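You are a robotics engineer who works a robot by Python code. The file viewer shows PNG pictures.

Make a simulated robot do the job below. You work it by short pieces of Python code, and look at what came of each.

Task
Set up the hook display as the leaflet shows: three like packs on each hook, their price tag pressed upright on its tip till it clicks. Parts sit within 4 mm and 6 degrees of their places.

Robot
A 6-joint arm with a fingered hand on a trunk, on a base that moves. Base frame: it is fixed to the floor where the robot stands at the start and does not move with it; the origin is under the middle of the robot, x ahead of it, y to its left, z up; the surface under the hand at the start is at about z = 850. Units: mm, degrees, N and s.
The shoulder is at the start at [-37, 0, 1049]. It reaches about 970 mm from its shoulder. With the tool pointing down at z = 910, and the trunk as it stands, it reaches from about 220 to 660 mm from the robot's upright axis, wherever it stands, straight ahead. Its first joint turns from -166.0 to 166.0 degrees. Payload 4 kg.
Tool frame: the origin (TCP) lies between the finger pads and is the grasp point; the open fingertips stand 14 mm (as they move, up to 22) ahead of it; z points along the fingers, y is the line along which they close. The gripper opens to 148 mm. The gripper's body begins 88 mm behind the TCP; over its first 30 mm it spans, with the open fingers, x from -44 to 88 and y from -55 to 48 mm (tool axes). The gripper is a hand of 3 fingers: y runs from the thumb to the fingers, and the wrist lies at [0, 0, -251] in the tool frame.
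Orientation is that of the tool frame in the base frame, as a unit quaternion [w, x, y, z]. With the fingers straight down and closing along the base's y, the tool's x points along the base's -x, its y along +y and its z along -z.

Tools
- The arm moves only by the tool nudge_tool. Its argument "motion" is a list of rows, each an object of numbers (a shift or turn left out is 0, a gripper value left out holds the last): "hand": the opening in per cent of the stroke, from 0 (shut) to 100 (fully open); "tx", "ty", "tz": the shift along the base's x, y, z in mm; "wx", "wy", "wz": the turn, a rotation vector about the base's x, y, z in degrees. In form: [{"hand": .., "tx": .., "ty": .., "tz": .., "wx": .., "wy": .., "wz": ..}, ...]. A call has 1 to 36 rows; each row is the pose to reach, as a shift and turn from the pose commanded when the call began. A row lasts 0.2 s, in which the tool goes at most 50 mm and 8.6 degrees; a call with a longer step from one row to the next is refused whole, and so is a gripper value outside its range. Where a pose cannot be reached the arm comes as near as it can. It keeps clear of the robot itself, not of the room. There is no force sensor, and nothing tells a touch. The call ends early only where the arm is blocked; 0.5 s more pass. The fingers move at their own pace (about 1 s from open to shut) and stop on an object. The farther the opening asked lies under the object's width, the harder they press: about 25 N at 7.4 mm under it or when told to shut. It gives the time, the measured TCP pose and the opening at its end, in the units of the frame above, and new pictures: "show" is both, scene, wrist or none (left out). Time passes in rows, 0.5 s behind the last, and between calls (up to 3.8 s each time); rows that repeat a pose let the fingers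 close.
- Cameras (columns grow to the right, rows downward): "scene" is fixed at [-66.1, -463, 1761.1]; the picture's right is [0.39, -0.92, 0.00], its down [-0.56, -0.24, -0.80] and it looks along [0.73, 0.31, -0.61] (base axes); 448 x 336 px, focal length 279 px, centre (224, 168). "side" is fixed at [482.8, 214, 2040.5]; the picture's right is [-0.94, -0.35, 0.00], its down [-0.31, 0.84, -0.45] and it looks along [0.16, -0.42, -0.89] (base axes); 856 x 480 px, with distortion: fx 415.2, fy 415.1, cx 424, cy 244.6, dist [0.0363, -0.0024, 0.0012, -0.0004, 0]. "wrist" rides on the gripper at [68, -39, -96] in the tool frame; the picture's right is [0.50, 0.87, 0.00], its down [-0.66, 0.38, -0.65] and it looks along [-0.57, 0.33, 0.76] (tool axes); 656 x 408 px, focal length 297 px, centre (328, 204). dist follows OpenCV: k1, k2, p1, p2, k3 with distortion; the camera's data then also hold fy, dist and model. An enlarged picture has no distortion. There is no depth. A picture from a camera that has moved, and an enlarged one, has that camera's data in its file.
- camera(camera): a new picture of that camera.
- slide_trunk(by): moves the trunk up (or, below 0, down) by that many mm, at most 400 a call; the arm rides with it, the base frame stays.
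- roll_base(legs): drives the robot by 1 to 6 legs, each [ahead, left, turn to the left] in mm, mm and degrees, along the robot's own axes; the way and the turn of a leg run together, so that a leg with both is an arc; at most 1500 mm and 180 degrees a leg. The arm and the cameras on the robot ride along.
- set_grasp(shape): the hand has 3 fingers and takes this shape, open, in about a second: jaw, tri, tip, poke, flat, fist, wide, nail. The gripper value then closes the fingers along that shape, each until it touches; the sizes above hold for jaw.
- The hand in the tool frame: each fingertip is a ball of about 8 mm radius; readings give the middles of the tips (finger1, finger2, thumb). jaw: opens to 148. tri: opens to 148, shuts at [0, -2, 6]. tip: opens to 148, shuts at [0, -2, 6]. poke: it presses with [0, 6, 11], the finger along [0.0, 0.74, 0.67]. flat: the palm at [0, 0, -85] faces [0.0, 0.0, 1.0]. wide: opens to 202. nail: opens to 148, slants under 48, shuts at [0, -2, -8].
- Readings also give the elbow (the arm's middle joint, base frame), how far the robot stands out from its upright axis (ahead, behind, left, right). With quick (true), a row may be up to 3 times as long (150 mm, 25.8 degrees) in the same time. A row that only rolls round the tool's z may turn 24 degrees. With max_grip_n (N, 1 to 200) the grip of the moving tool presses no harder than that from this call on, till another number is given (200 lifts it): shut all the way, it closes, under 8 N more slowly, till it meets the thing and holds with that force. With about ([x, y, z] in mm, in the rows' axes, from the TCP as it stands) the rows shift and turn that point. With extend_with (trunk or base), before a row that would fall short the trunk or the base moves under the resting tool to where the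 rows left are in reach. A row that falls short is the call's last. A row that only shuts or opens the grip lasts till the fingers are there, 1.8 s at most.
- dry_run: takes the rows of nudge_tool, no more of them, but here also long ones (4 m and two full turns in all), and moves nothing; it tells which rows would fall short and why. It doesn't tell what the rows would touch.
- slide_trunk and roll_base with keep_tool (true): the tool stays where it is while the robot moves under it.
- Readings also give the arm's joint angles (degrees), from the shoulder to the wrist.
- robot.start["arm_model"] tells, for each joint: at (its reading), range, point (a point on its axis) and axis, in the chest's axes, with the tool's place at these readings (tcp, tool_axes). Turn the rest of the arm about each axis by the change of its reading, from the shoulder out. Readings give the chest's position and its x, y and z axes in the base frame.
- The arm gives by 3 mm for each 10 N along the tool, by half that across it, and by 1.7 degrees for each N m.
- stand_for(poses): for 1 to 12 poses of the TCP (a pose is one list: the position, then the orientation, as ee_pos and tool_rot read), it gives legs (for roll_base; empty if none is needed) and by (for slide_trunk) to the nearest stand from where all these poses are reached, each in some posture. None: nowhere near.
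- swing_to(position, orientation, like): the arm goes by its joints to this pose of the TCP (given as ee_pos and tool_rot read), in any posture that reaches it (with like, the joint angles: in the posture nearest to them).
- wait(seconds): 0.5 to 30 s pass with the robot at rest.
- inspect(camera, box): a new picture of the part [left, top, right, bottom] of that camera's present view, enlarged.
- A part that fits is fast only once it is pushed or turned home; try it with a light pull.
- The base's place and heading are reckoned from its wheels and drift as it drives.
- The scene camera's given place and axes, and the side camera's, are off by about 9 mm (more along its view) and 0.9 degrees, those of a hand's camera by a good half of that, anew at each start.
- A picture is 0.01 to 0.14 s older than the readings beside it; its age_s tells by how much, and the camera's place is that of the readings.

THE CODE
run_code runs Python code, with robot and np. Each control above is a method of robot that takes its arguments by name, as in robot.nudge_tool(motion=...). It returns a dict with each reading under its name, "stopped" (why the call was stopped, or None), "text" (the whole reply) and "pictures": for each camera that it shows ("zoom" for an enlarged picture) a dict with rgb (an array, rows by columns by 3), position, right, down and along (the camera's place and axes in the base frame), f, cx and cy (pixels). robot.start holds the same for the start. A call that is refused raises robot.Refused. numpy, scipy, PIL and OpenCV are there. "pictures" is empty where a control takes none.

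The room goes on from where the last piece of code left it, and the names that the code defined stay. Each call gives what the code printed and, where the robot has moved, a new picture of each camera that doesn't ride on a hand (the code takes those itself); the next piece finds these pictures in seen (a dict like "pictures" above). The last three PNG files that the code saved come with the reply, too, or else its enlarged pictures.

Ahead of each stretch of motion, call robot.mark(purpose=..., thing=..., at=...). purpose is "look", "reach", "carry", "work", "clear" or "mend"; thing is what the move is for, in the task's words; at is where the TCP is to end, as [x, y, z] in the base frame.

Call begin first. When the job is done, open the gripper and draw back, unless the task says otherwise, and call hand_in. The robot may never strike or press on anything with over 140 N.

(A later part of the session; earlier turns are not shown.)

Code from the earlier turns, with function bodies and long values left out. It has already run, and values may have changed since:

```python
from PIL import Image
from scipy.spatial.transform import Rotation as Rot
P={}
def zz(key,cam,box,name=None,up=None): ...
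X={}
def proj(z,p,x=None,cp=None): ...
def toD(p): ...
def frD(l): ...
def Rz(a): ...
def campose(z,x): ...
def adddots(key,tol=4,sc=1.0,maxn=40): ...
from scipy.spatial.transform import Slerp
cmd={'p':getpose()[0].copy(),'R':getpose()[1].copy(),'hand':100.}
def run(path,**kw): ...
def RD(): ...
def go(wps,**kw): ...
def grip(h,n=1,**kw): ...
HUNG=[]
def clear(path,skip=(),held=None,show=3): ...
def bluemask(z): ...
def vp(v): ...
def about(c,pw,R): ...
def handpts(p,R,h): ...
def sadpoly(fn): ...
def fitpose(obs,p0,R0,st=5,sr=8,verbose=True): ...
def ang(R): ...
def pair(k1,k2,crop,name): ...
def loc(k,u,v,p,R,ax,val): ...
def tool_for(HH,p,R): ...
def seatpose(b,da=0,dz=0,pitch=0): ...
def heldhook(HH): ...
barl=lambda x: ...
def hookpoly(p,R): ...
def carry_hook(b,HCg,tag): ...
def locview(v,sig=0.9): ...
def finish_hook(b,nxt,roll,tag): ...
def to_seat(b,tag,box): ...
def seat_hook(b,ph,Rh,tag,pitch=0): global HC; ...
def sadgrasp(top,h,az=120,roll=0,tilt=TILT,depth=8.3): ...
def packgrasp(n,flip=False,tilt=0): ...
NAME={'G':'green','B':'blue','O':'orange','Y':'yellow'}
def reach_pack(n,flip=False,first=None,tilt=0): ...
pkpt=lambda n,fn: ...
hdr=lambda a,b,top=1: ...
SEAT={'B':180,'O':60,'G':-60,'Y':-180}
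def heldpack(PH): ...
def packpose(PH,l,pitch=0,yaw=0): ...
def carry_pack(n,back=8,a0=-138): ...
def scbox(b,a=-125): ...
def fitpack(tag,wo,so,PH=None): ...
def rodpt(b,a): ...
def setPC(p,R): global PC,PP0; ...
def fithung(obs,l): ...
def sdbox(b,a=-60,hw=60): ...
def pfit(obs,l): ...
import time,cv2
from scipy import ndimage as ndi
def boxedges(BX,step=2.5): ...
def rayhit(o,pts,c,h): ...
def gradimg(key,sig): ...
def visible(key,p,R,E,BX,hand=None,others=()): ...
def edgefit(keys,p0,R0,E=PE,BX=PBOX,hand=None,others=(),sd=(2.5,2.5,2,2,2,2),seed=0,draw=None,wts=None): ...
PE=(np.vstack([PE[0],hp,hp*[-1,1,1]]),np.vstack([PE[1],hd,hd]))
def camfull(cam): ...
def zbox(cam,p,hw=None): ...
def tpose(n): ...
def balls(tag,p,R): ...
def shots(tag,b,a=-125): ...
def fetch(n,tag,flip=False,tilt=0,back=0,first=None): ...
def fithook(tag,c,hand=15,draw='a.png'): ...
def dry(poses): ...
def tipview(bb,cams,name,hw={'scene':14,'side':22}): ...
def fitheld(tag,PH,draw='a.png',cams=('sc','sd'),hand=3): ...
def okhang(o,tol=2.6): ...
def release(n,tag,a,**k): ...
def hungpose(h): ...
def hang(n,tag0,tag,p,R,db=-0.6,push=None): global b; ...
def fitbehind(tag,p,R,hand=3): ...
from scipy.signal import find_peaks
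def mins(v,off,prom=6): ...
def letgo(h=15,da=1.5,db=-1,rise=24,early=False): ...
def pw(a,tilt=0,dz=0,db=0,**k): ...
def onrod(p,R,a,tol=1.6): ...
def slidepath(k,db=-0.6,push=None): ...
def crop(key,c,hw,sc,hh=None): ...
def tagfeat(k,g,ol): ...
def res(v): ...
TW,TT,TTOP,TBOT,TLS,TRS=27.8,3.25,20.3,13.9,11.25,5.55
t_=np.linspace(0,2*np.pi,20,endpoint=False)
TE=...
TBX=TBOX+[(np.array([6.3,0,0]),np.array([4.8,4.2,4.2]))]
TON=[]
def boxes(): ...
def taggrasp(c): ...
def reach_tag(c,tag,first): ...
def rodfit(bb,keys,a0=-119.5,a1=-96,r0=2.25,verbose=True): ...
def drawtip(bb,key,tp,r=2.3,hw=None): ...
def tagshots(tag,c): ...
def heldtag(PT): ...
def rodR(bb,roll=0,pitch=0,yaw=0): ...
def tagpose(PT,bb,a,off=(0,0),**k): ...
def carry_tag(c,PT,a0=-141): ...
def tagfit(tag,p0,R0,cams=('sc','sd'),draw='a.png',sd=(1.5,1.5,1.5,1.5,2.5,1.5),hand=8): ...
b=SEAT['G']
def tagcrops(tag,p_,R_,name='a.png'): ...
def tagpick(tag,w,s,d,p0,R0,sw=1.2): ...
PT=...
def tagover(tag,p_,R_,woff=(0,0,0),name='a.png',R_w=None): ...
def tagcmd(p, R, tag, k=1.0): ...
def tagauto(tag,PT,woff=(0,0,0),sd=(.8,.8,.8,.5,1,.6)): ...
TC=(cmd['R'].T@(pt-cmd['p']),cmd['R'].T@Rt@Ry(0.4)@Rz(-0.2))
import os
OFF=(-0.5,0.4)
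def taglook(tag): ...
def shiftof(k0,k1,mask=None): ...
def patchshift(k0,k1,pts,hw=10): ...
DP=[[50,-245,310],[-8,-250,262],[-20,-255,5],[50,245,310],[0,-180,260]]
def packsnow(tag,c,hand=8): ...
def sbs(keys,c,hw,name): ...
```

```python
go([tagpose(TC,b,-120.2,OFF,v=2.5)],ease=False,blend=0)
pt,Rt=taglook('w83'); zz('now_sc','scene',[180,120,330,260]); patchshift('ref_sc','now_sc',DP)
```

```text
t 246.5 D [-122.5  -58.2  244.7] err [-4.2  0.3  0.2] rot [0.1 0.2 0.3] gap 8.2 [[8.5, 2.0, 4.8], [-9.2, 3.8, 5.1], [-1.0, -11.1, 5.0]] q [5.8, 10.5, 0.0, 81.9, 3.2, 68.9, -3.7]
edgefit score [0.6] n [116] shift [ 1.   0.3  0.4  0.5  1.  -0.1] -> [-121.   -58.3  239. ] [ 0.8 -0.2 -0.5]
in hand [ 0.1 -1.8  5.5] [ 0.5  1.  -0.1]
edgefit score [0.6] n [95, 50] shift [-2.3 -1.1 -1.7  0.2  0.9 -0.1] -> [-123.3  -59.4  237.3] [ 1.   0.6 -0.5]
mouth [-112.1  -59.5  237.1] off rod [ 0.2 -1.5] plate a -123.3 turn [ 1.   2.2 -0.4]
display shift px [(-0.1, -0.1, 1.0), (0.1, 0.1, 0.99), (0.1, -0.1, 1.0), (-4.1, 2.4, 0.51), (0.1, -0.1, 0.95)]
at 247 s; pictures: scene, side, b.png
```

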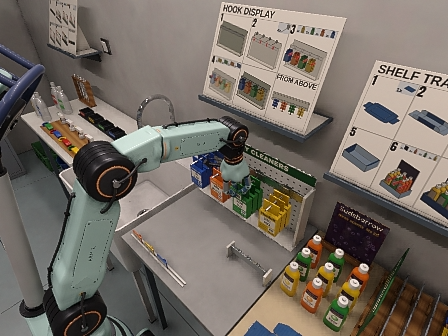

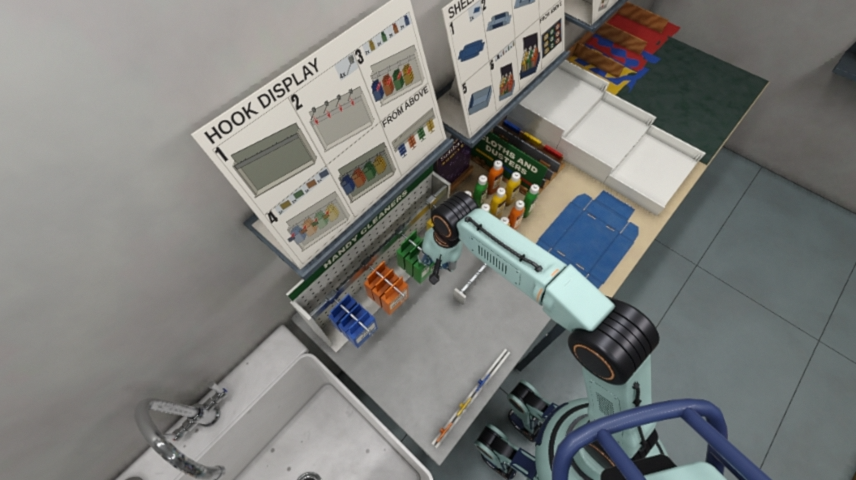

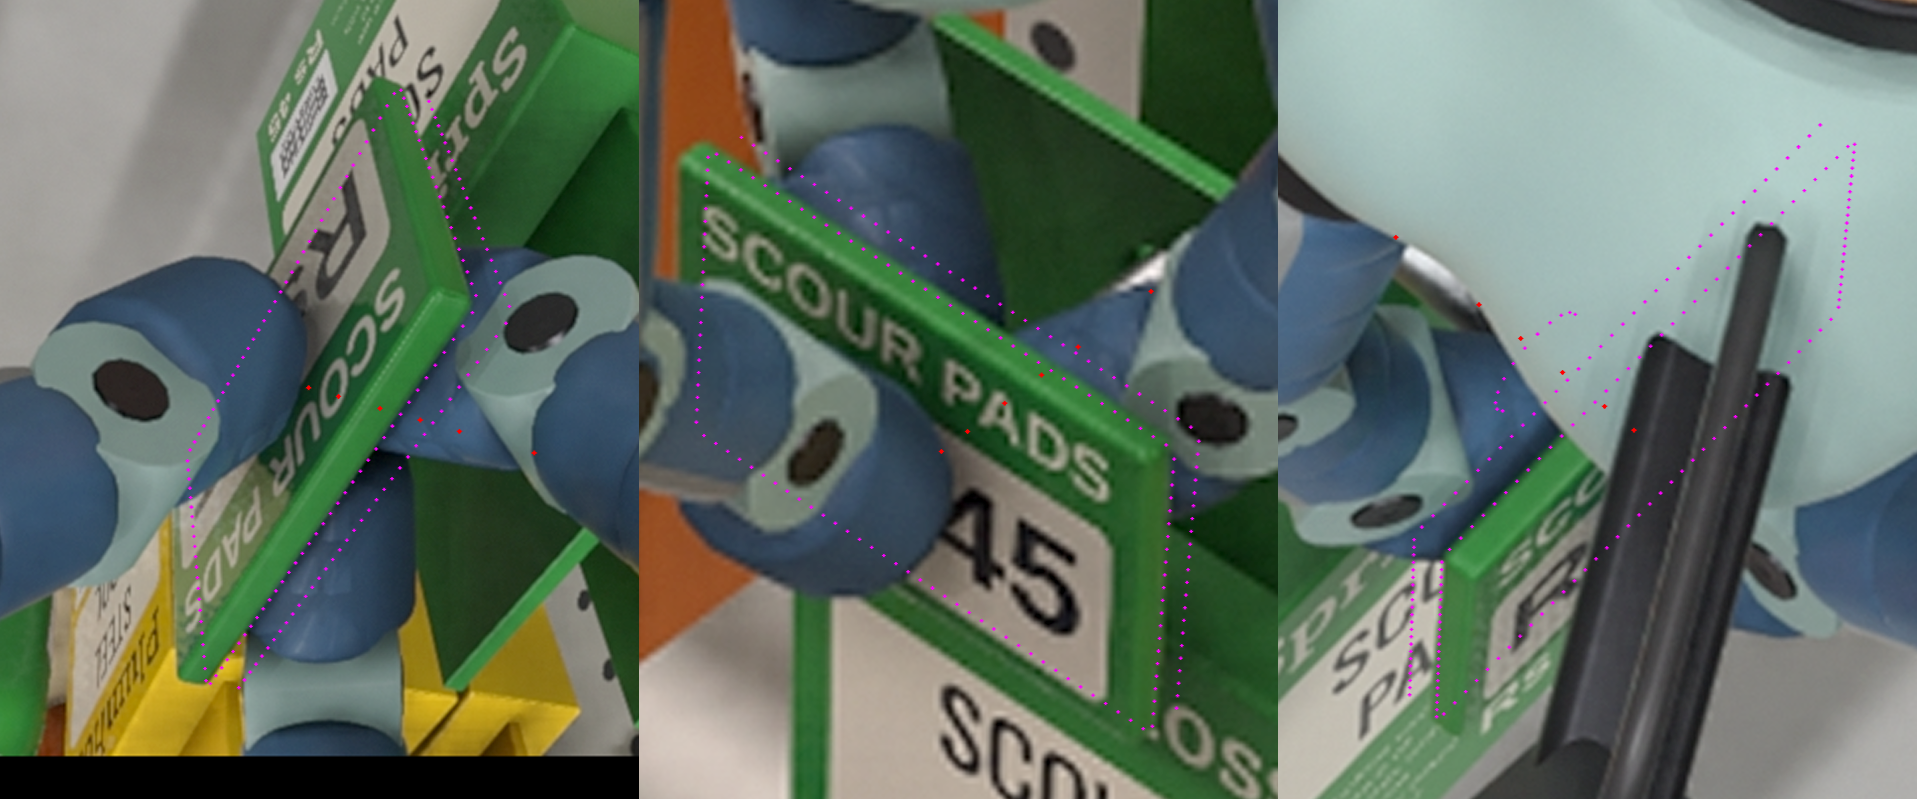

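```python
def tagfix(tag,a=-126.4,hand=8,sd=(1,.8,1,.7,.8,.7),keys=None,R0=None):
    pv,Rv=vp(tag); kw=dict(E=TE,BX=TBX,hand=(pv,Rv,hand)); R0=rodR(b) if R0 is None else R0
    p2,R2=edgefit(keys or ['sc_'+tag,'sd_'+tag],frD(rodpt(b,a)),R0,sd=sd,**kw)
    print('plate',toD(p2),'turn',np.degrees(Rot.from_matrix(rodR(b).T@R2).as_rotvec())); return p2,R2
for t in ('w81','w83'): pt,Rt=tagfix(t)
pv,Rv=vp('w83'); p,R=edgefit(['w83_z'],pv+Rv@(PT[0]+[-.3,-1.9,0]),Rv@PT[1],E=TE,BX=TBX,hand=(pv,Rv,8),sd=(.4,.5,.4,.5,1,.5)); print(Rv.T@(p-pv))
tagover('w83',pt,Rt,RD().T@(p-pt),'b.png')
sbs(['sc_w81','sc_w83','sd_w81','sd_w83'],[-126,-60,241],34,'a.png')
```

```text
edgefit score [0.7] n [129, 46] shift [ 0.1  0.3  0.9  0.3 -0.4 -0.6] -> [-126.4  -59.4  239.1] [ 0.3 -2.  -0.7]
plate [-126.4  -59.4  239.1] turn [ 0.3 -0.4 -0.6]
edgefit score [0.7] n [141, 43] shift [ 0.2  0.1  0.4  0.5 -0.7 -0.6] -> [-126.2  -59.6  238.6] [ 0.5 -2.3 -0.8]
plate [-126.2  -59.6  238.6] turn [ 0.5 -0.7 -0.6]
edgefit score [0.6] n [130] shift [-0.   0.1  0.1  0.5  0.3 -0.3] -> [-123.9  -58.6  238.3] [ 0.8 -1.  -0.6]
[-0.4 -4.8  5.7]
at 247 s; pictures: b.png, a.png
```

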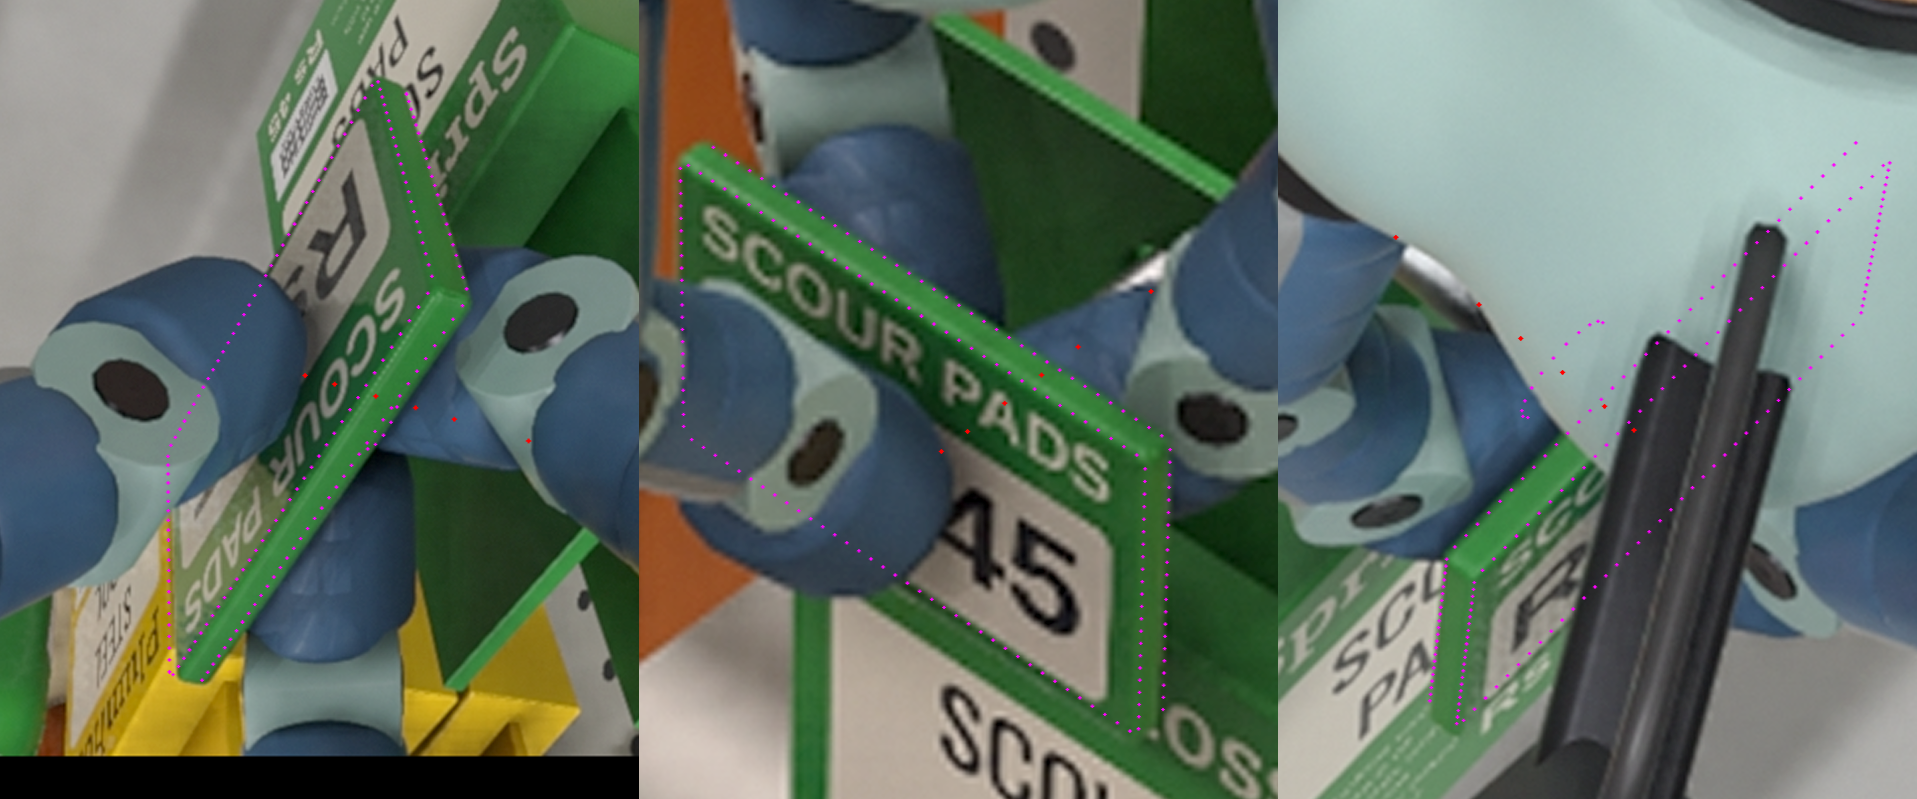

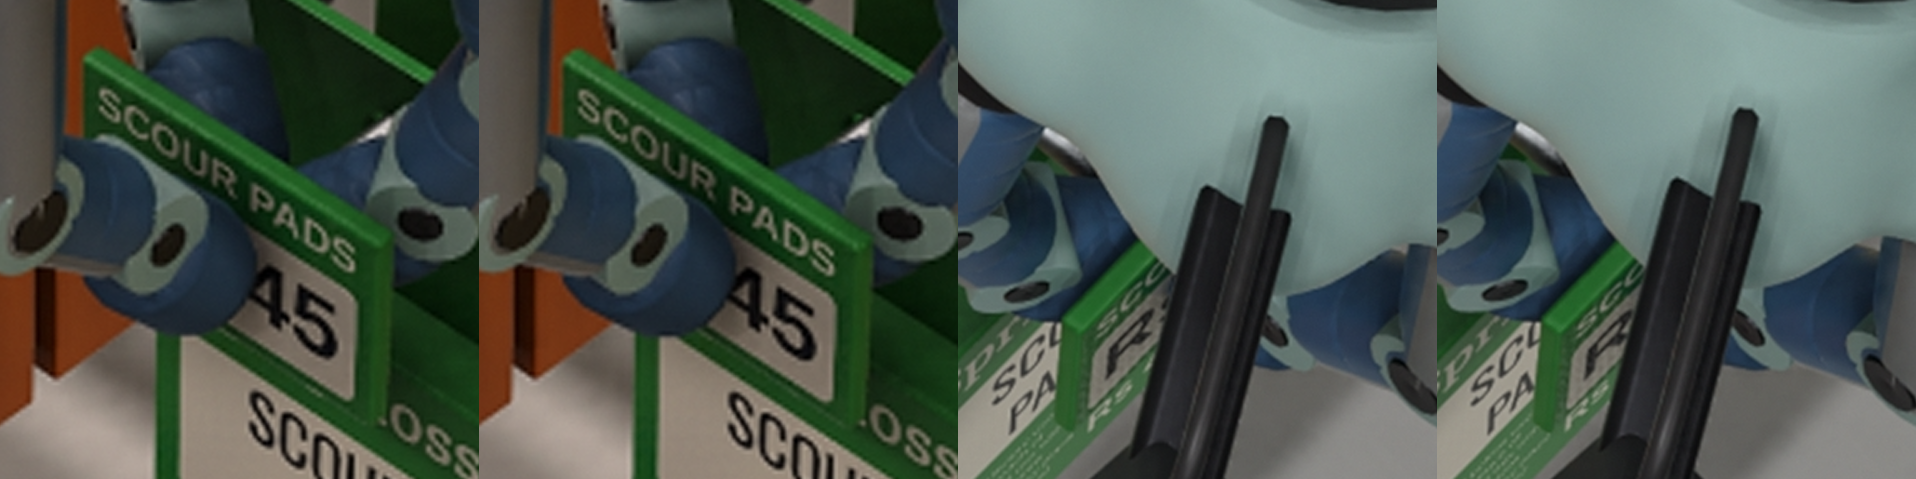

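```python
go([tagpose(TC,b,-128.6,OFF,v=3)],ease=False,blend=0)
tagshots('w84',frD(rodpt(b,-128))); pv,Rv=vp('w84'); tagcrops('w84',pv+Rv@PT[0],Rv@PT[1],'c.png'); os.remove('c.png')
p,R=edgefit(['w84_z'],pv+Rv@(PT[0]+[0,0,0]),Rv@PT[1],E=TE,BX=TBX,hand=(pv,Rv,8),sd=(.4,.9,.4,.5,1,.5)); print('in hand',Rv.T@(p-pv))
pt,Rt=tagfix('w84',-127.8)
sbs(['sc_w83','sc_w84','sd_w83','sd_w84'],[-126,-60,241],34,'a.png')
```

```text
t 247.6 D [-123.6  -58.6  244.5] err [ 3.1 -0.1  0.2] rot [-0.1 -0.4  0.2] gap 8.2 [[7.3, 5.0, 5.1], [-8.5, 5.8, 4.4], [0.5, -9.4, 4.4]] q [5.9, 9.4, 0.0, 83.5, 3.3, 67.8, -3.8]
edgefit score [0.6] n [116] shift [ 0.2 -0.4  0.3  0.   0.7  0. ] -> [-127.1  -58.5  238.6] [ 0.2 -0.8 -0.3]
in hand [-0.6 -2.6  5.6]
edgefit score [0.7] n [115, 55] shift [ 1.2  0.2  0.5  0.1 -0.6 -0.8] -> [-126.6  -59.5  238.7] [ 0.2 -2.2 -0.9]
plate [-126.6  -59.5  238.7] turn [ 0.1 -0.6 -0.8]
at 248 s; pictures: scene, side, a.png
```

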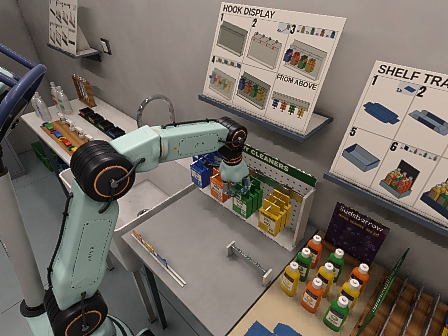

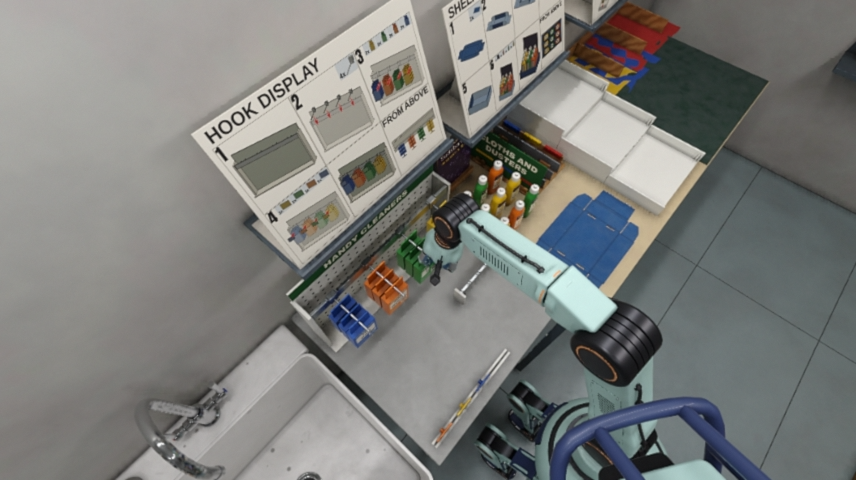

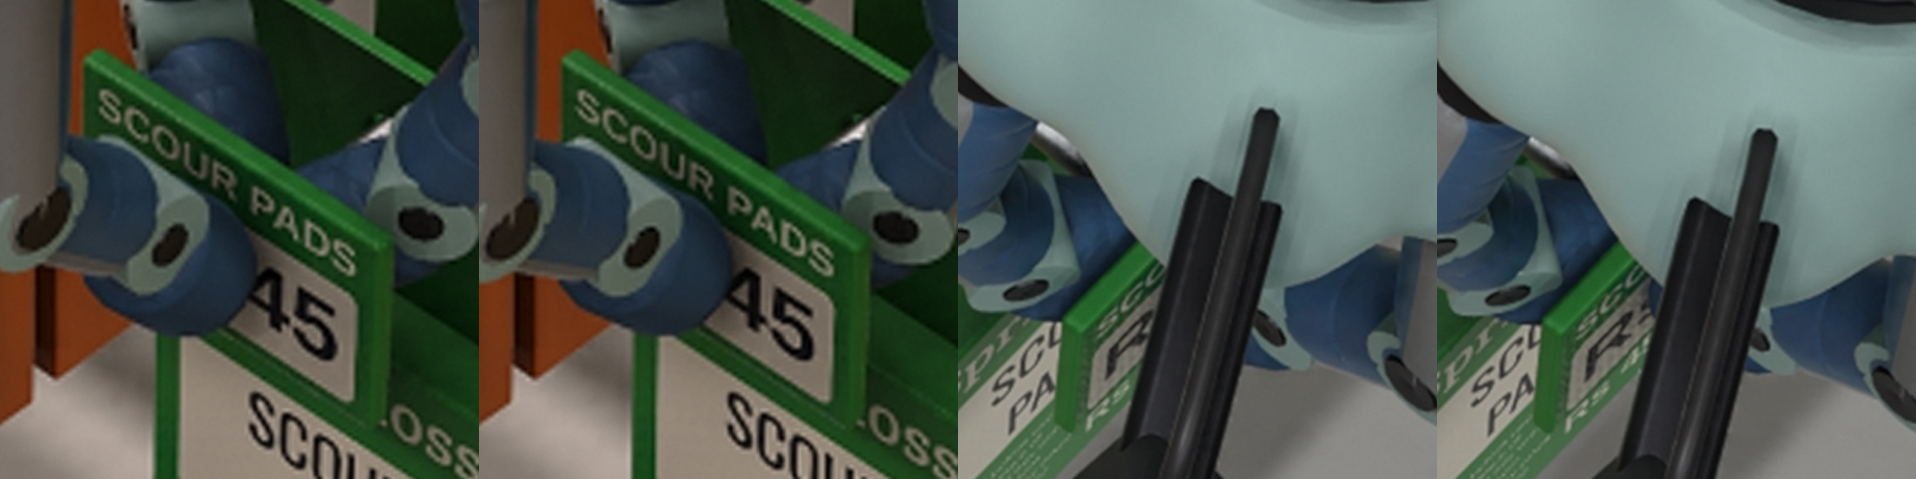

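```python
def tagrelease(c,tag,TC,OFF):
    w=tagpose(TC,b,-125.3,OFF); p0=w['p']; R0=cmd['R']
    path=[(p0+RD()@[-1,0,0],R0,9.),(p0,R0,17.),(p0+[0,0,6],R0,17.),(p0+[0,0,18],R0,17.),(p0+RD()@[-1,0,33],R0,17.)]
    TON.append(c); m=clear(path[1:],show=3)
    if m<0.5: TON.remove(c); raise RuntimeError('clearance')
    robot.mark(purpose='clear',thing=NAME[c]+' price tag',at=list(map(float,path[-1][0]))); run(path)
    tagshots(tag,frD(rodpt(b,-128))); p,R=tagfix(tag,hand=17); tagcrops(tag,p,R,'c.png'); os.remove('c.png'); tagover(tag,p,R,name='b.png'); return p,R
def tagfirst(c):
    pg,Rg=taggrasp(c); s=toD(cmd['p']); g=toD(pg); mid=Slerp([0,1],Rot.from_matrix([cmd['R'],Rg]))([0.25,0.9]).as_matrix()
    return [dict(p=frD([-190,s[1]*.85+.15*g[1],s[2]+4]),R=mid[0],blend=40),dict(p=frD([g[0]+15,g[1]*.95+.05*s[1],125]),R=mid[1],hand=20,blend=50)]
p,R=tagrelease('G','w85',TC,OFF)
```

```text
rows 4 clear [('tagHG', (1.2, 0, 19)), ('rod', (7.2, 0, 16)), ('G3Hh', (8.6, 0, 3))]
t 249.1 D [-125.8  -59.7  279.7] err [-1.4 -1.2  2.3] rot [-0.2 -0.2  0.2] gap 24.8 [[17.9, 10.4, 5.6], [-18.0, 10.1, 6.7], [0.2, -19.6, 6.0]] q [6.1, 9.2, 0.0, 78.2, 3.2, 73.5, -3.7]
edgefit score [0.7] n [129, 41] shift [ 0.4  0.2 -0.   0.5 -0.4 -0.3] -> [-126.   -59.4  238.2] [ 0.5 -2.  -0.5]
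plate [-126.   -59.4  238.2] turn [ 0.5 -0.4 -0.3]
at 249 s; pictures: scene, side, b.png
```

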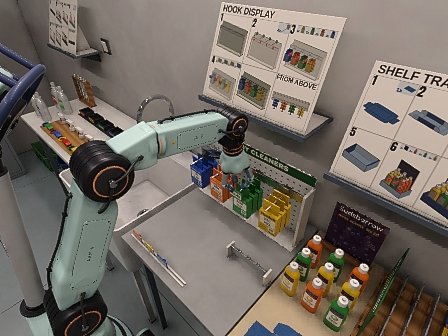

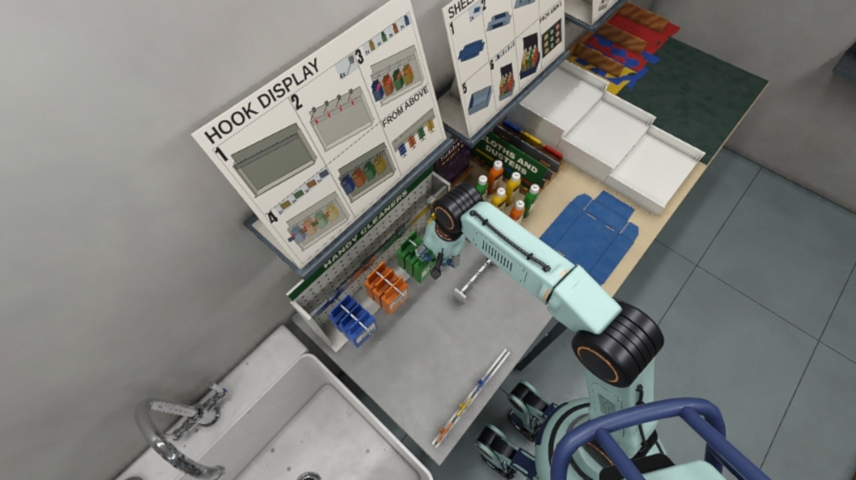

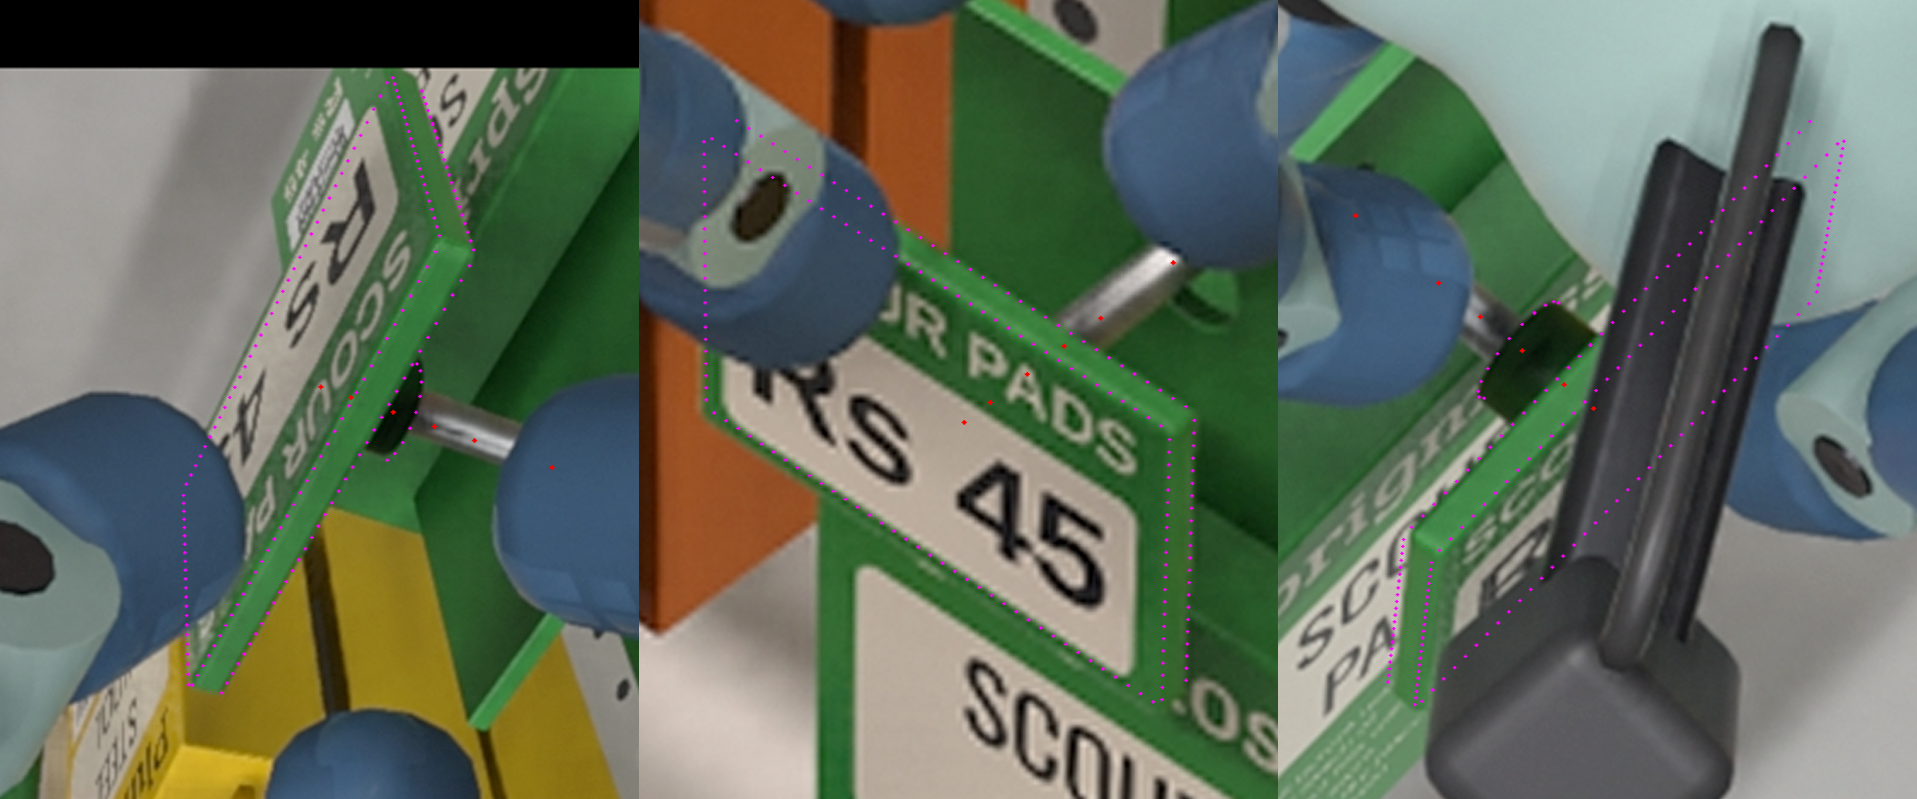

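```python
def face(key,p_,R_,S=10):
    gy,gz=np.meshgrid(np.arange(32,-32,-1/S),np.arange(24,-18,-1/S)); G=p_+np.stack([0*gy-TT/2,gy,gz],-1)@R_.T; z=P[key]; uv=proj(z,G)/z['up']-.5
    return cv2.remap(z['rgb'],uv[...,0].astype(np.float32),uv[...,1].astype(np.float32),cv2.INTER_CUBIC)
p81,R81=tagfix('w81')
f1=face('sc_w85',p,R); f2=face('sc_w81',p81,R81)
Image.fromarray(np.hstack([f1,f2])).save('a.png')
for f in (f1,f2):
    r_=f[...,0].astype(float)
    v=ndi.gaussian_filter1d(r_[:,520:550].mean(1),2,order=1); pk,_=find_peaks(np.abs(v),height=2); print('z',24-pk/10)
    v=ndi.gaussian_filter1d(r_[320:345].mean(0),2,order=1); pk,_=find_peaks(np.abs(v),height=2); print('y',32-pk/10)
```

```text
edgefit score [0.7] n [129, 46] shift [ 0.1  0.3  0.9  0.3 -0.4 -0.6] -> [-126.4  -59.4  239.1] [ 0.3 -2.  -0.7]
plate [-126.4  -59.4  239.1] turn [ 0.3 -0.4 -0.6]
z [ 20.2  17.2  16.   15.1  14.   12.9  11.7   8.2  -6.2 -13.4]
y [ 28.2  25.7 -24.4 -31.3]
z [ 20.3  17.4  16.2  15.3  14.2  13.1  11.8   8.4 -13.2]
y [ 31.1  28.6  16.2  14.6  11.    9.5  -2.5 -24.2 -30.2 -31.2]
at 249 s; pictures: a.png
```

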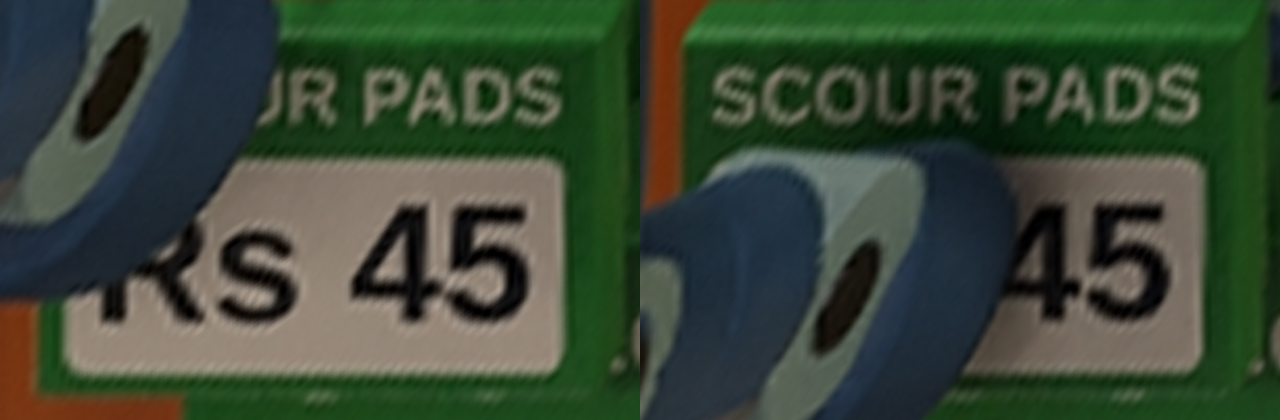

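```python
TBOT=14.4; TBOX=[(np.array([0,0,(20.4-TBOT)/2]),np.array([TT/2,TW,(20.4+TBOT)/2]))]; TBX=TBOX+[(np.array([6.3,0,0]),np.array([4.8,4.2,4.2]))]
TE=boxedges(TBOX,1.5); ys=np.arange(-23,23.1,1.5); zs=np.arange(-11,7,1.2); xf=-TT/2-.05
L=[[xf,y,z] for y in ys for z in (8.6,-12.9)]; L2=[[xf,y,z] for y in (-25,25) for z in zs]
TE=(np.vstack([TE[0],np.c_[0*t_+TLS,TRS*np.cos(t_),TRS*np.sin(t_)],L,L2]),np.vstack([TE[1],np.c_[0*t_,-np.sin(t_),np.cos(t_)],[[0,1,0]]*len(L),[[0,0,1]]*len(L2)]))
for t in ('w79','w81','w83','w85'): tagfix(t,-136.9 if t=='w79' else -126.4)
PTG=PT
def gettag(c,tag):
    global b
    e=reach_tag(c,tag+'p',tagfirst(c))
    if np.abs(e).max()>2.6: print('check'); return
    r=grip(0,max_grip_n=20); b=SEAT[c]
    if not 4<r['finger_gap']<16: print('odd gap'); return
    carry_tag(c,PTG,-139.5); return tagheld(tag)
def tagheld(tag,PT=None,sdw=(.8,.6,1,1.2,2.2,1.2)):
    PT=PT or PTG
    tagshots(tag,frD(rodpt(b,-128))); pv,Rv=vp(tag); p0,R0=pv+Rv@PT[0],Rv@PT[1]; tagcrops(tag,p0,R0,'c.png'); os.remove('c.png'); kw=dict(E=TE,BX=TBX,hand=(pv,Rv,8))
    p,R=edgefit([tag+'_z'],p0,R0,sd=sdw,**kw); PTn=(Rv.T@(p-pv),Rv.T@R); print('in hand',PTn[0])
    p2,R2=edgefit(['sc_'+tag,'sd_'+tag],p,R,sd=(1,1,1,.5,.6,.5),**kw)
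    m=toD(p2+R2@[TLS,0,0]); print('mouth',m,'off rod',(m-rodpt(b,m[0]))[1:],'plate a',round(toD(p2)[0],1),'turn',np.degrees(Rot.from_matrix(rodR(b).T@R2).as_rotvec()))
    tagover(tag,p2,R2,RD().T@(p-p2),'b.png'); return p2,R2,PTn
out=gettag('B','w86')
```

```text
edgefit score [0.7] n [155, 100] shift [ 0.2 -1.4  0.4 -0.1 -1.6 -0.3] -> [-136.8  -61.1  238.4] [-0.1 -3.3 -0.4]
plate [-136.8  -61.1  238.4] turn [-0.1 -1.6 -0.3]
edgefit score [0.7] n [174, 67] shift [ 0.   0.5  0.9  0.2 -0.4 -0.3] -> [-126.4  -59.2  239.2] [ 0.2 -2.1 -0.4]
plate [-126.4  -59.2  239.2] turn [ 0.2 -0.4 -0.3]
edgefit score [0.7] n [185, 55] shift [ 0.1  0.5  0.5  0.5 -0.7 -0.4] -> [-126.3  -59.2  238.7] [ 0.5 -2.3 -0.5]
plate [-126.3  -59.2  238.7] turn [ 0.5 -0.7 -0.4]
edgefit score [0.7] n [216, 29] shift [ 0.5  0.4 -0.1  0.6 -0.7 -0.3] -> [-125.9  -59.3  238.2] [ 0.6 -2.4 -0.4]
plate [-125.9  -59.3  238.2] turn [ 0.6 -0.7 -0.3]
rows 13 clear [('tagB', (3.2, 11, 16)), ('rail', (6.9, 12, 16)), ('sockB', (7.0, 12, 0)), ('table', (12.8, 12, 0))]
t 252.0 D [-386.6   49.6   22.6] err [ 0.6 -0.8  1.7] rot [-0.2 -0.   0.3] gap 28.2 [[19.9, 11.0, 5.8], [-19.9, 11.3, 5.9], [0.5, -21.9, 6.7]] q [-14.5, -1.3, 0.0, 142.9, -5.5, 28.6, 18.9]
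edgefit score [0.7] n [188] shift [-0.1 -1.   1.1  0.2  0.1  0.3] -> [-389.5   49.4   15.1] [0.2 0.3 0.3]
hand off by [ 0.4  0.6 -0.2]
t 253.3 D [-386.6   49.5   22.9] err [ 0.6 -0.8  2. ] rot [-0.1 -0.1  0.3] gap 7.8 [[9.3, 4.2, 4.3], [-9.2, 4.8, 5.9], [0.2, -10.1, 4.7]] q [-14.5, -1.4, 0.0, 143.0, -5.5, 28.6, 18.9]
rows 11 clear [('rod', (2.4, 10, 0)), ('tagY', (22.7, 0, 57)), ('B3Hh', (29.3, 10, 5)), ('rail', (35.5, 0, 57))]
t 256.4 D [-136.9  178.3  243.9] err [ 0.8 -0.1 -0.2] rot [-0.2  0.2 -0.2] gap 7.8 [[9.3, 4.2, 4.3], [-9.7, 4.4, 5.5], [0.2, -10.1, 4.7]] q [-24.0, 13.9, 0.0, 77.9, -7.3, 70.3, 27.7]
edgefit score [0.7] n [169] shift [ 0.3  0.8 -0.6  0.5 -5.  -3.5] -> [-139.   179.6  237.3] [ 0.5 -6.5 -3.3]
in hand [ 0.6 -2.7  6.4]
edgefit score [0.4] n [171, 0] shift [-0.3 -0.2 -0.5  0.1  0.3 -0.5] -> [-139.2  179.4  236.8] [ 0.7 -6.2 -3.8]
mouth [-128.1  178.6  238. ] off rod [ 0.2 -0.2] plate a -139.2 turn [ 0.6 -4.6 -4.2]
at 256 s; pictures: scene, side, b.png
```

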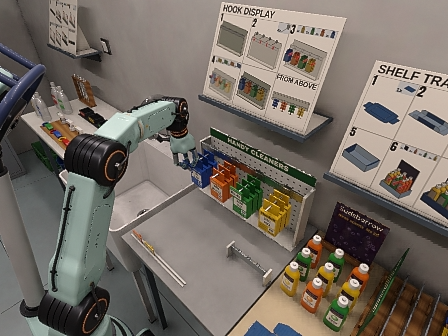

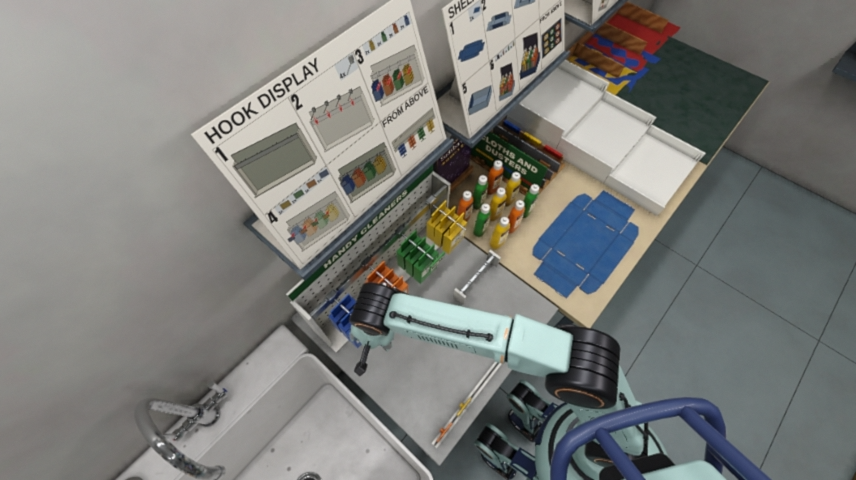

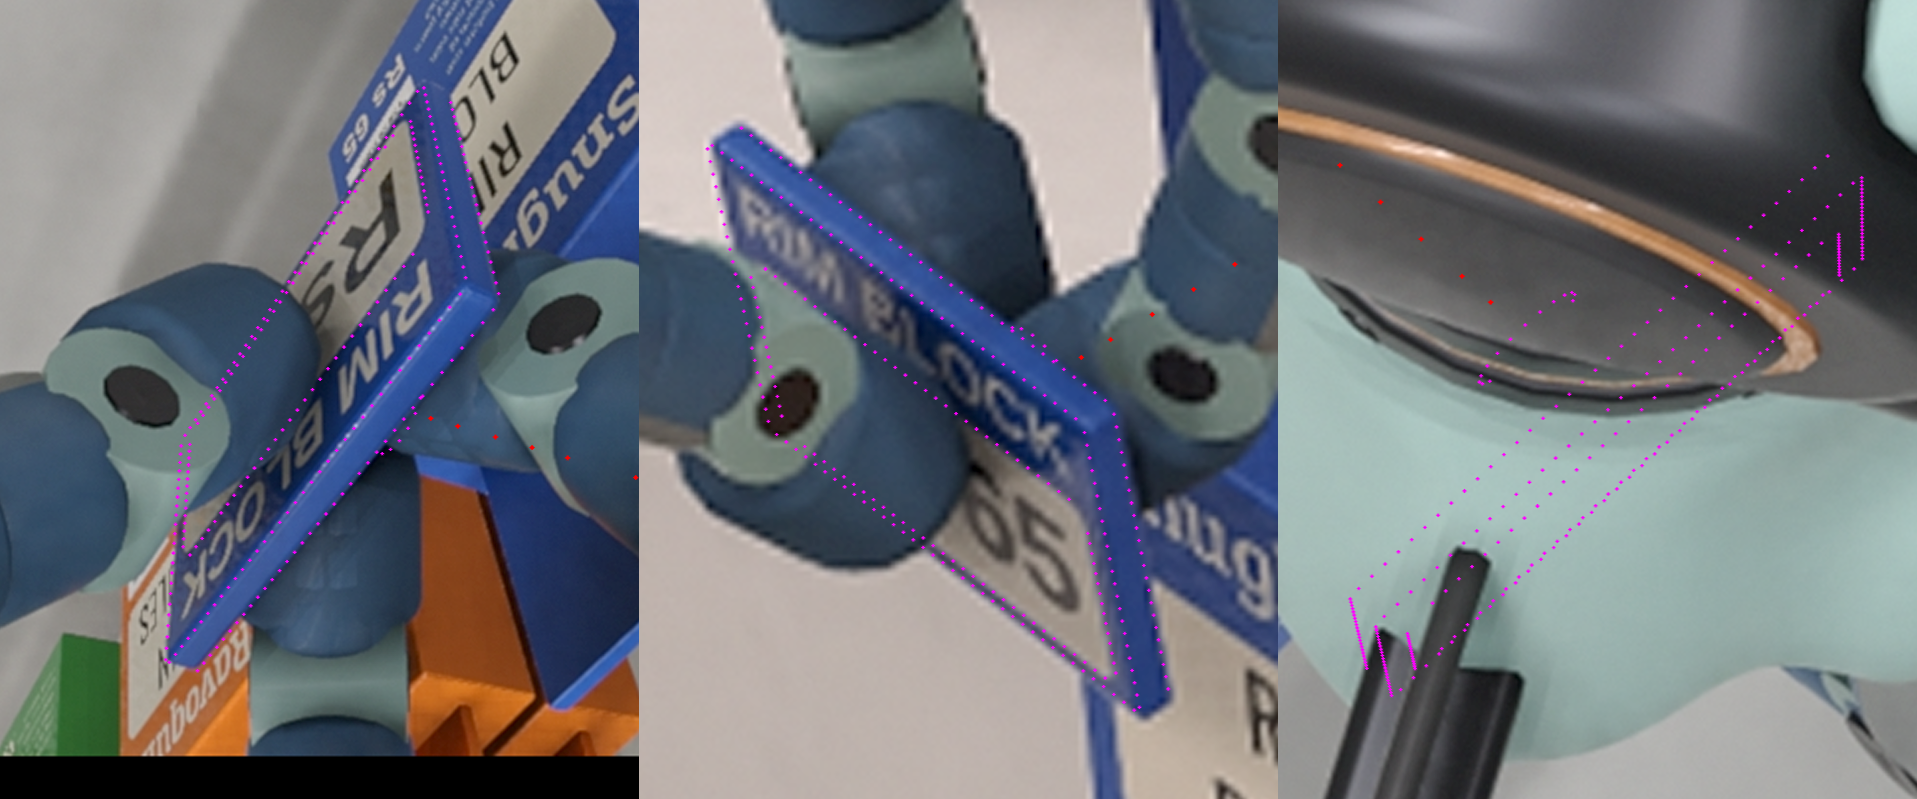

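```python
pt,Rt,PT=out
def rel(p,R): return (cmd['R'].T@(p-cmd['p']),cmd['R'].T@R)
TC=rel(pt,Rt@Rz(0.25))
go([tagpose(TC,b,-137.2,v=4)],ease=False)
def tagheld(tag,PT=None,sdw=(.8,.6,1,1.2,2.5,2)):
    PT=PT or PTG
    tagshots(tag,frD(rodpt(b,-128))); nd=adddots(tag+'_all',3); print('dots',nd)
    if nd>=5: locview(tag)
    pv,Rv=vp(tag); p0,R0=pv+Rv@PT[0],Rv@PT[1]; tagcrops(tag,p0,R0,'c.png'); os.remove('c.png'); kw=dict(E=TE,BX=TBX,hand=(pv,Rv,8))
    p,R=edgefit([tag+'_z'],p0,R0,sd=sdw,**kw); PTn=(Rv.T@(p-pv),Rv.T@R); print('in hand',PTn[0])
    keys=['sc_'+tag]+(['sd_'+tag] if visible('sd_'+tag,p,R,TE,TBX,kw['hand']).sum()>25 else [])
    p2,R2=edgefit(keys,p,R,sd=(.8,.8,.8,.5,.6,.5),**kw)
    for q,Q,nm in ((p,R,'wrist'),(p2,R2,'fixed')):
        m=toD(q+Q@[TLS,0,0]); print(nm,'mouth',m,'off rod',(m-rodpt(b,m[0]))[1:],'plate a',round(toD(q)[0],1),'turn',np.degrees(Rot.from_matrix(rodR(b).T@Q).as_rotvec()))
    tagover(tag,p2,R2,RD().T@(p-p2),'b.png'); return p2,R2,PTn
pt,Rt,PT=tagheld('w87',PT,(.3,.3,.3,.5,.7,.5))
Image.fromarray(P['w87_all']['rgb']).save('a.png')
```

```text
t 257.1 D [-135.2  178.1  246.5] err [-0.2  0.4  1.4] rot [0.3 0.2 0. ] gap 7.8 [[9.3, 4.2, 4.3], [-8.8, 4.5, 5.0], [0.2, -10.1, 4.7]] q [-22.9, 17.3, 0.0, 72.0, -4.9, 76.9, 21.7]
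dots 10
rms 0.23
view-cmd [0.1 0.1 0.7]
edgefit score [0.7] n [172] shift [ 0.1 -0.1 -0.   0.3 -0.3 -0.1] -> [-137.   178.3  239.1] [ 0.4 -2.3  0.6]
in hand [ 0.5 -2.6  6.4]
edgefit score [0.7] n [167] shift [-0.4  0.1 -0.2  0.2  0.3 -0.4] -> [-137.4  178.4  238.9] [ 0.5 -2.   0.2]
wrist mouth [-125.7  178.4  239.6] off rod [-0.1  1.3] plate a -137.0 turn [ 0.4 -0.7  0.2]
fixed mouth [-126.2  178.4  239.3] off rod [-0.  1.] plate a -137.4 turn [ 0.5 -0.4 -0.2]
at 257 s; pictures: scene, side, b.png, a.png
```

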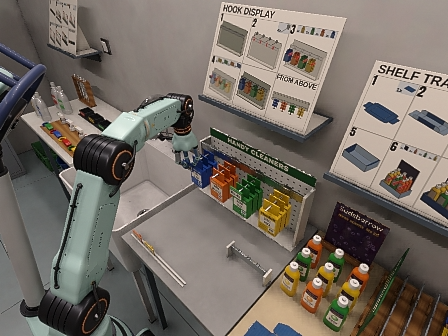

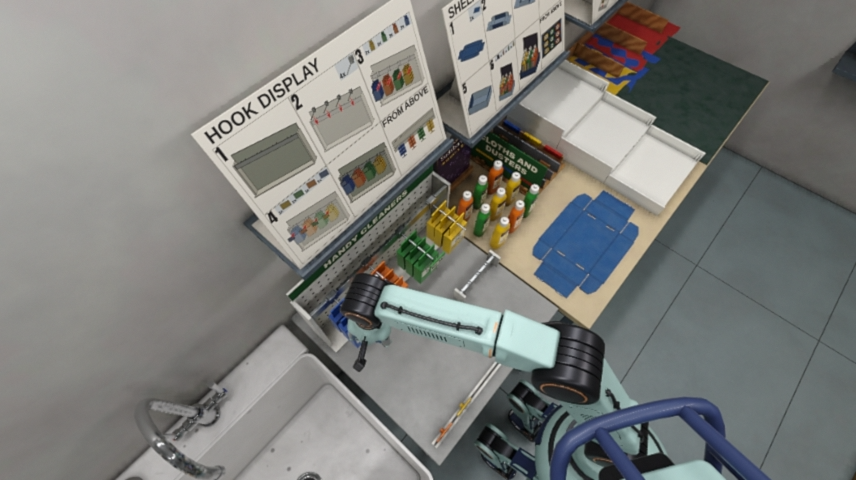

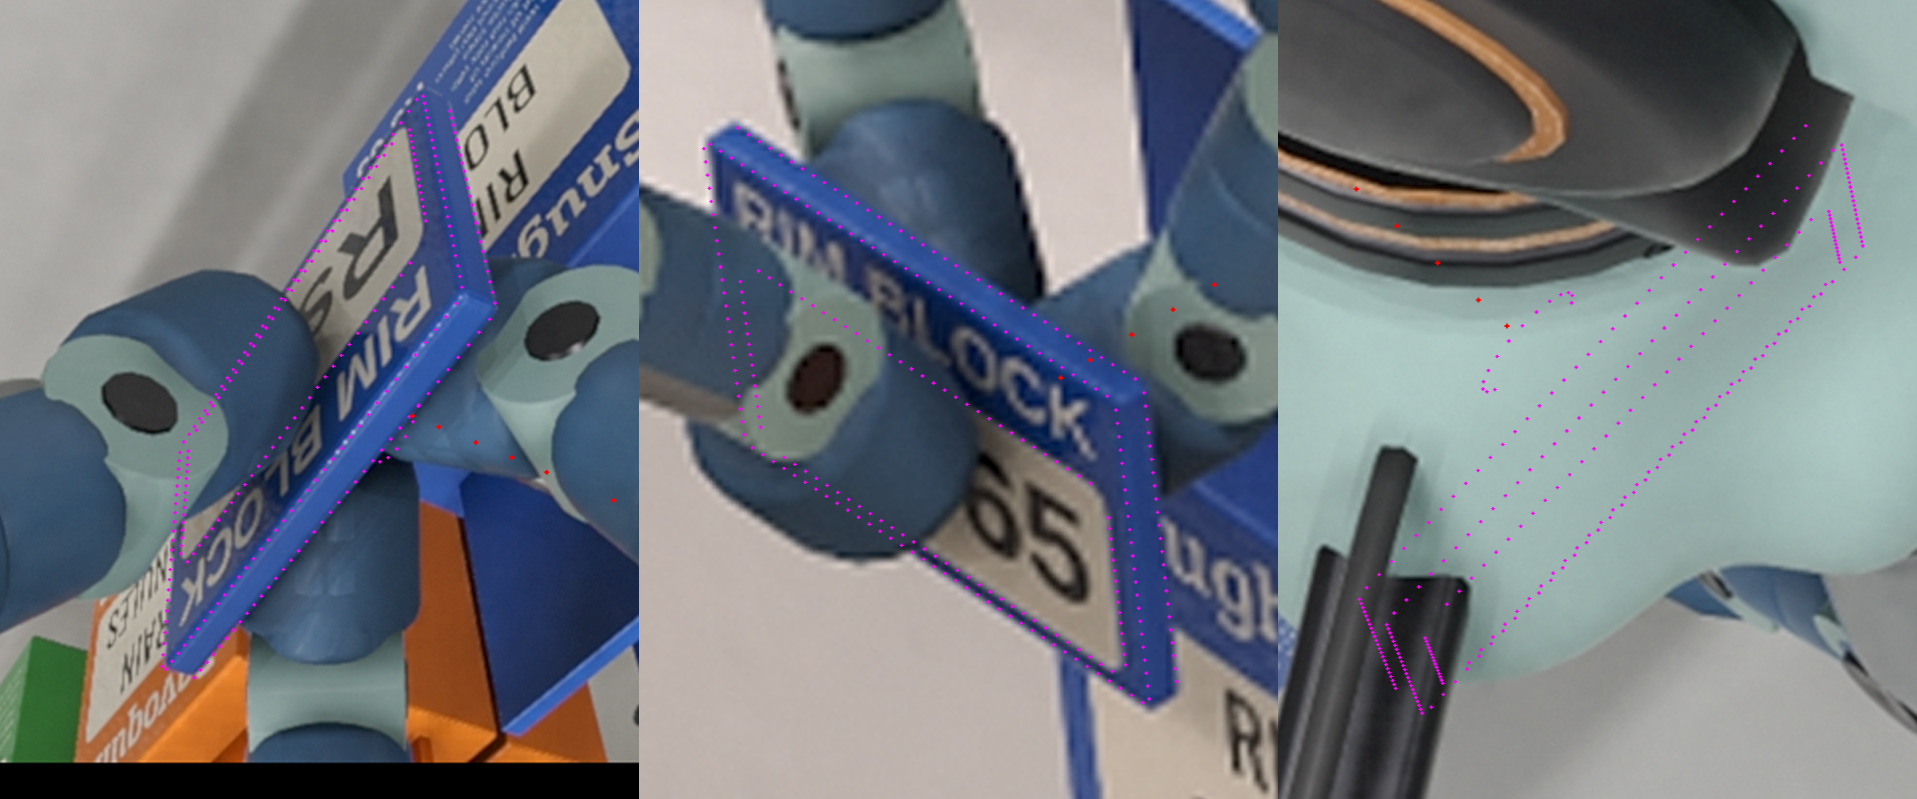

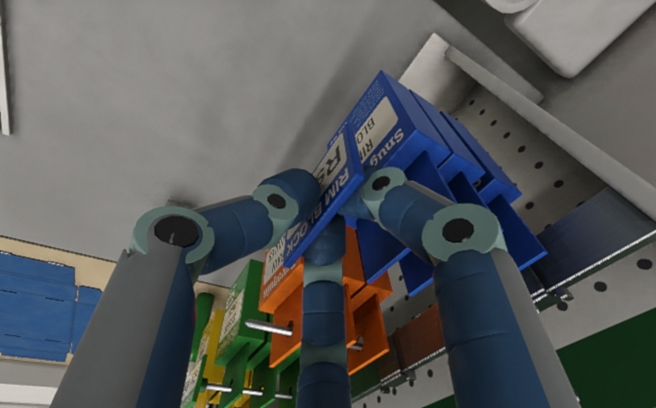

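```python
TC=rel(pt,Rt)
def engage(c,tag,dz=0.15):
    robot.mark(purpose='work',thing=NAME[c]+' price tag',at=list(map(float,tagpose(TC,b,-126.3)['p'])))
    go([tagpose(TC,b,-135.6,(0,dz),v=3),tagpose(TC,b,-130.5,(0,dz),v=2.6)],ease=False,blend=0)
    return tagheld(tag,PT,(.3,.6,.3,.5,1,.7))
o=engage('B','w88')
```

```text
t 257.9 D [-127.7  178.   245. ] err [0.3 0.2 0.6] rot [ 0.   0.2 -0.2] gap 7.8 [[9.3, 4.2, 4.3], [-8.8, 4.5, 5.0], [0.2, -10.1, 4.7]] q [-22.9, 19.0, 0.0, 69.4, -5.5, 78.4, 21.7]
dots 11
rms 0.27
view-cmd [-0.  -0.7  0.4]
edgefit score [0.7] n [173] shift [-0.  -0.1 -0.1  0.4 -0.1  0.1] -> [-130.2  177.4  238.1] [ 0.  -2.   0.9]
in hand [ 0.4 -2.6  6.5]
edgefit score [0.7] n [168] shift [-0.6  0.5 -0.   0.1  0.3 -0.4] -> [-130.8  177.9  238.1] [ 0.2 -1.7  0.5]
wrist mouth [-119.   177.6  238.5] off rod [-0.9  0. ] plate a -130.2 turn [ 0.  -0.4  0.5]
fixed mouth [-119.6  178.   238.4] off rod [-0.5 -0. ] plate a -130.8 turn [ 0.2 -0.1  0.1]
at 258 s; pictures: scene, side, b.png
```

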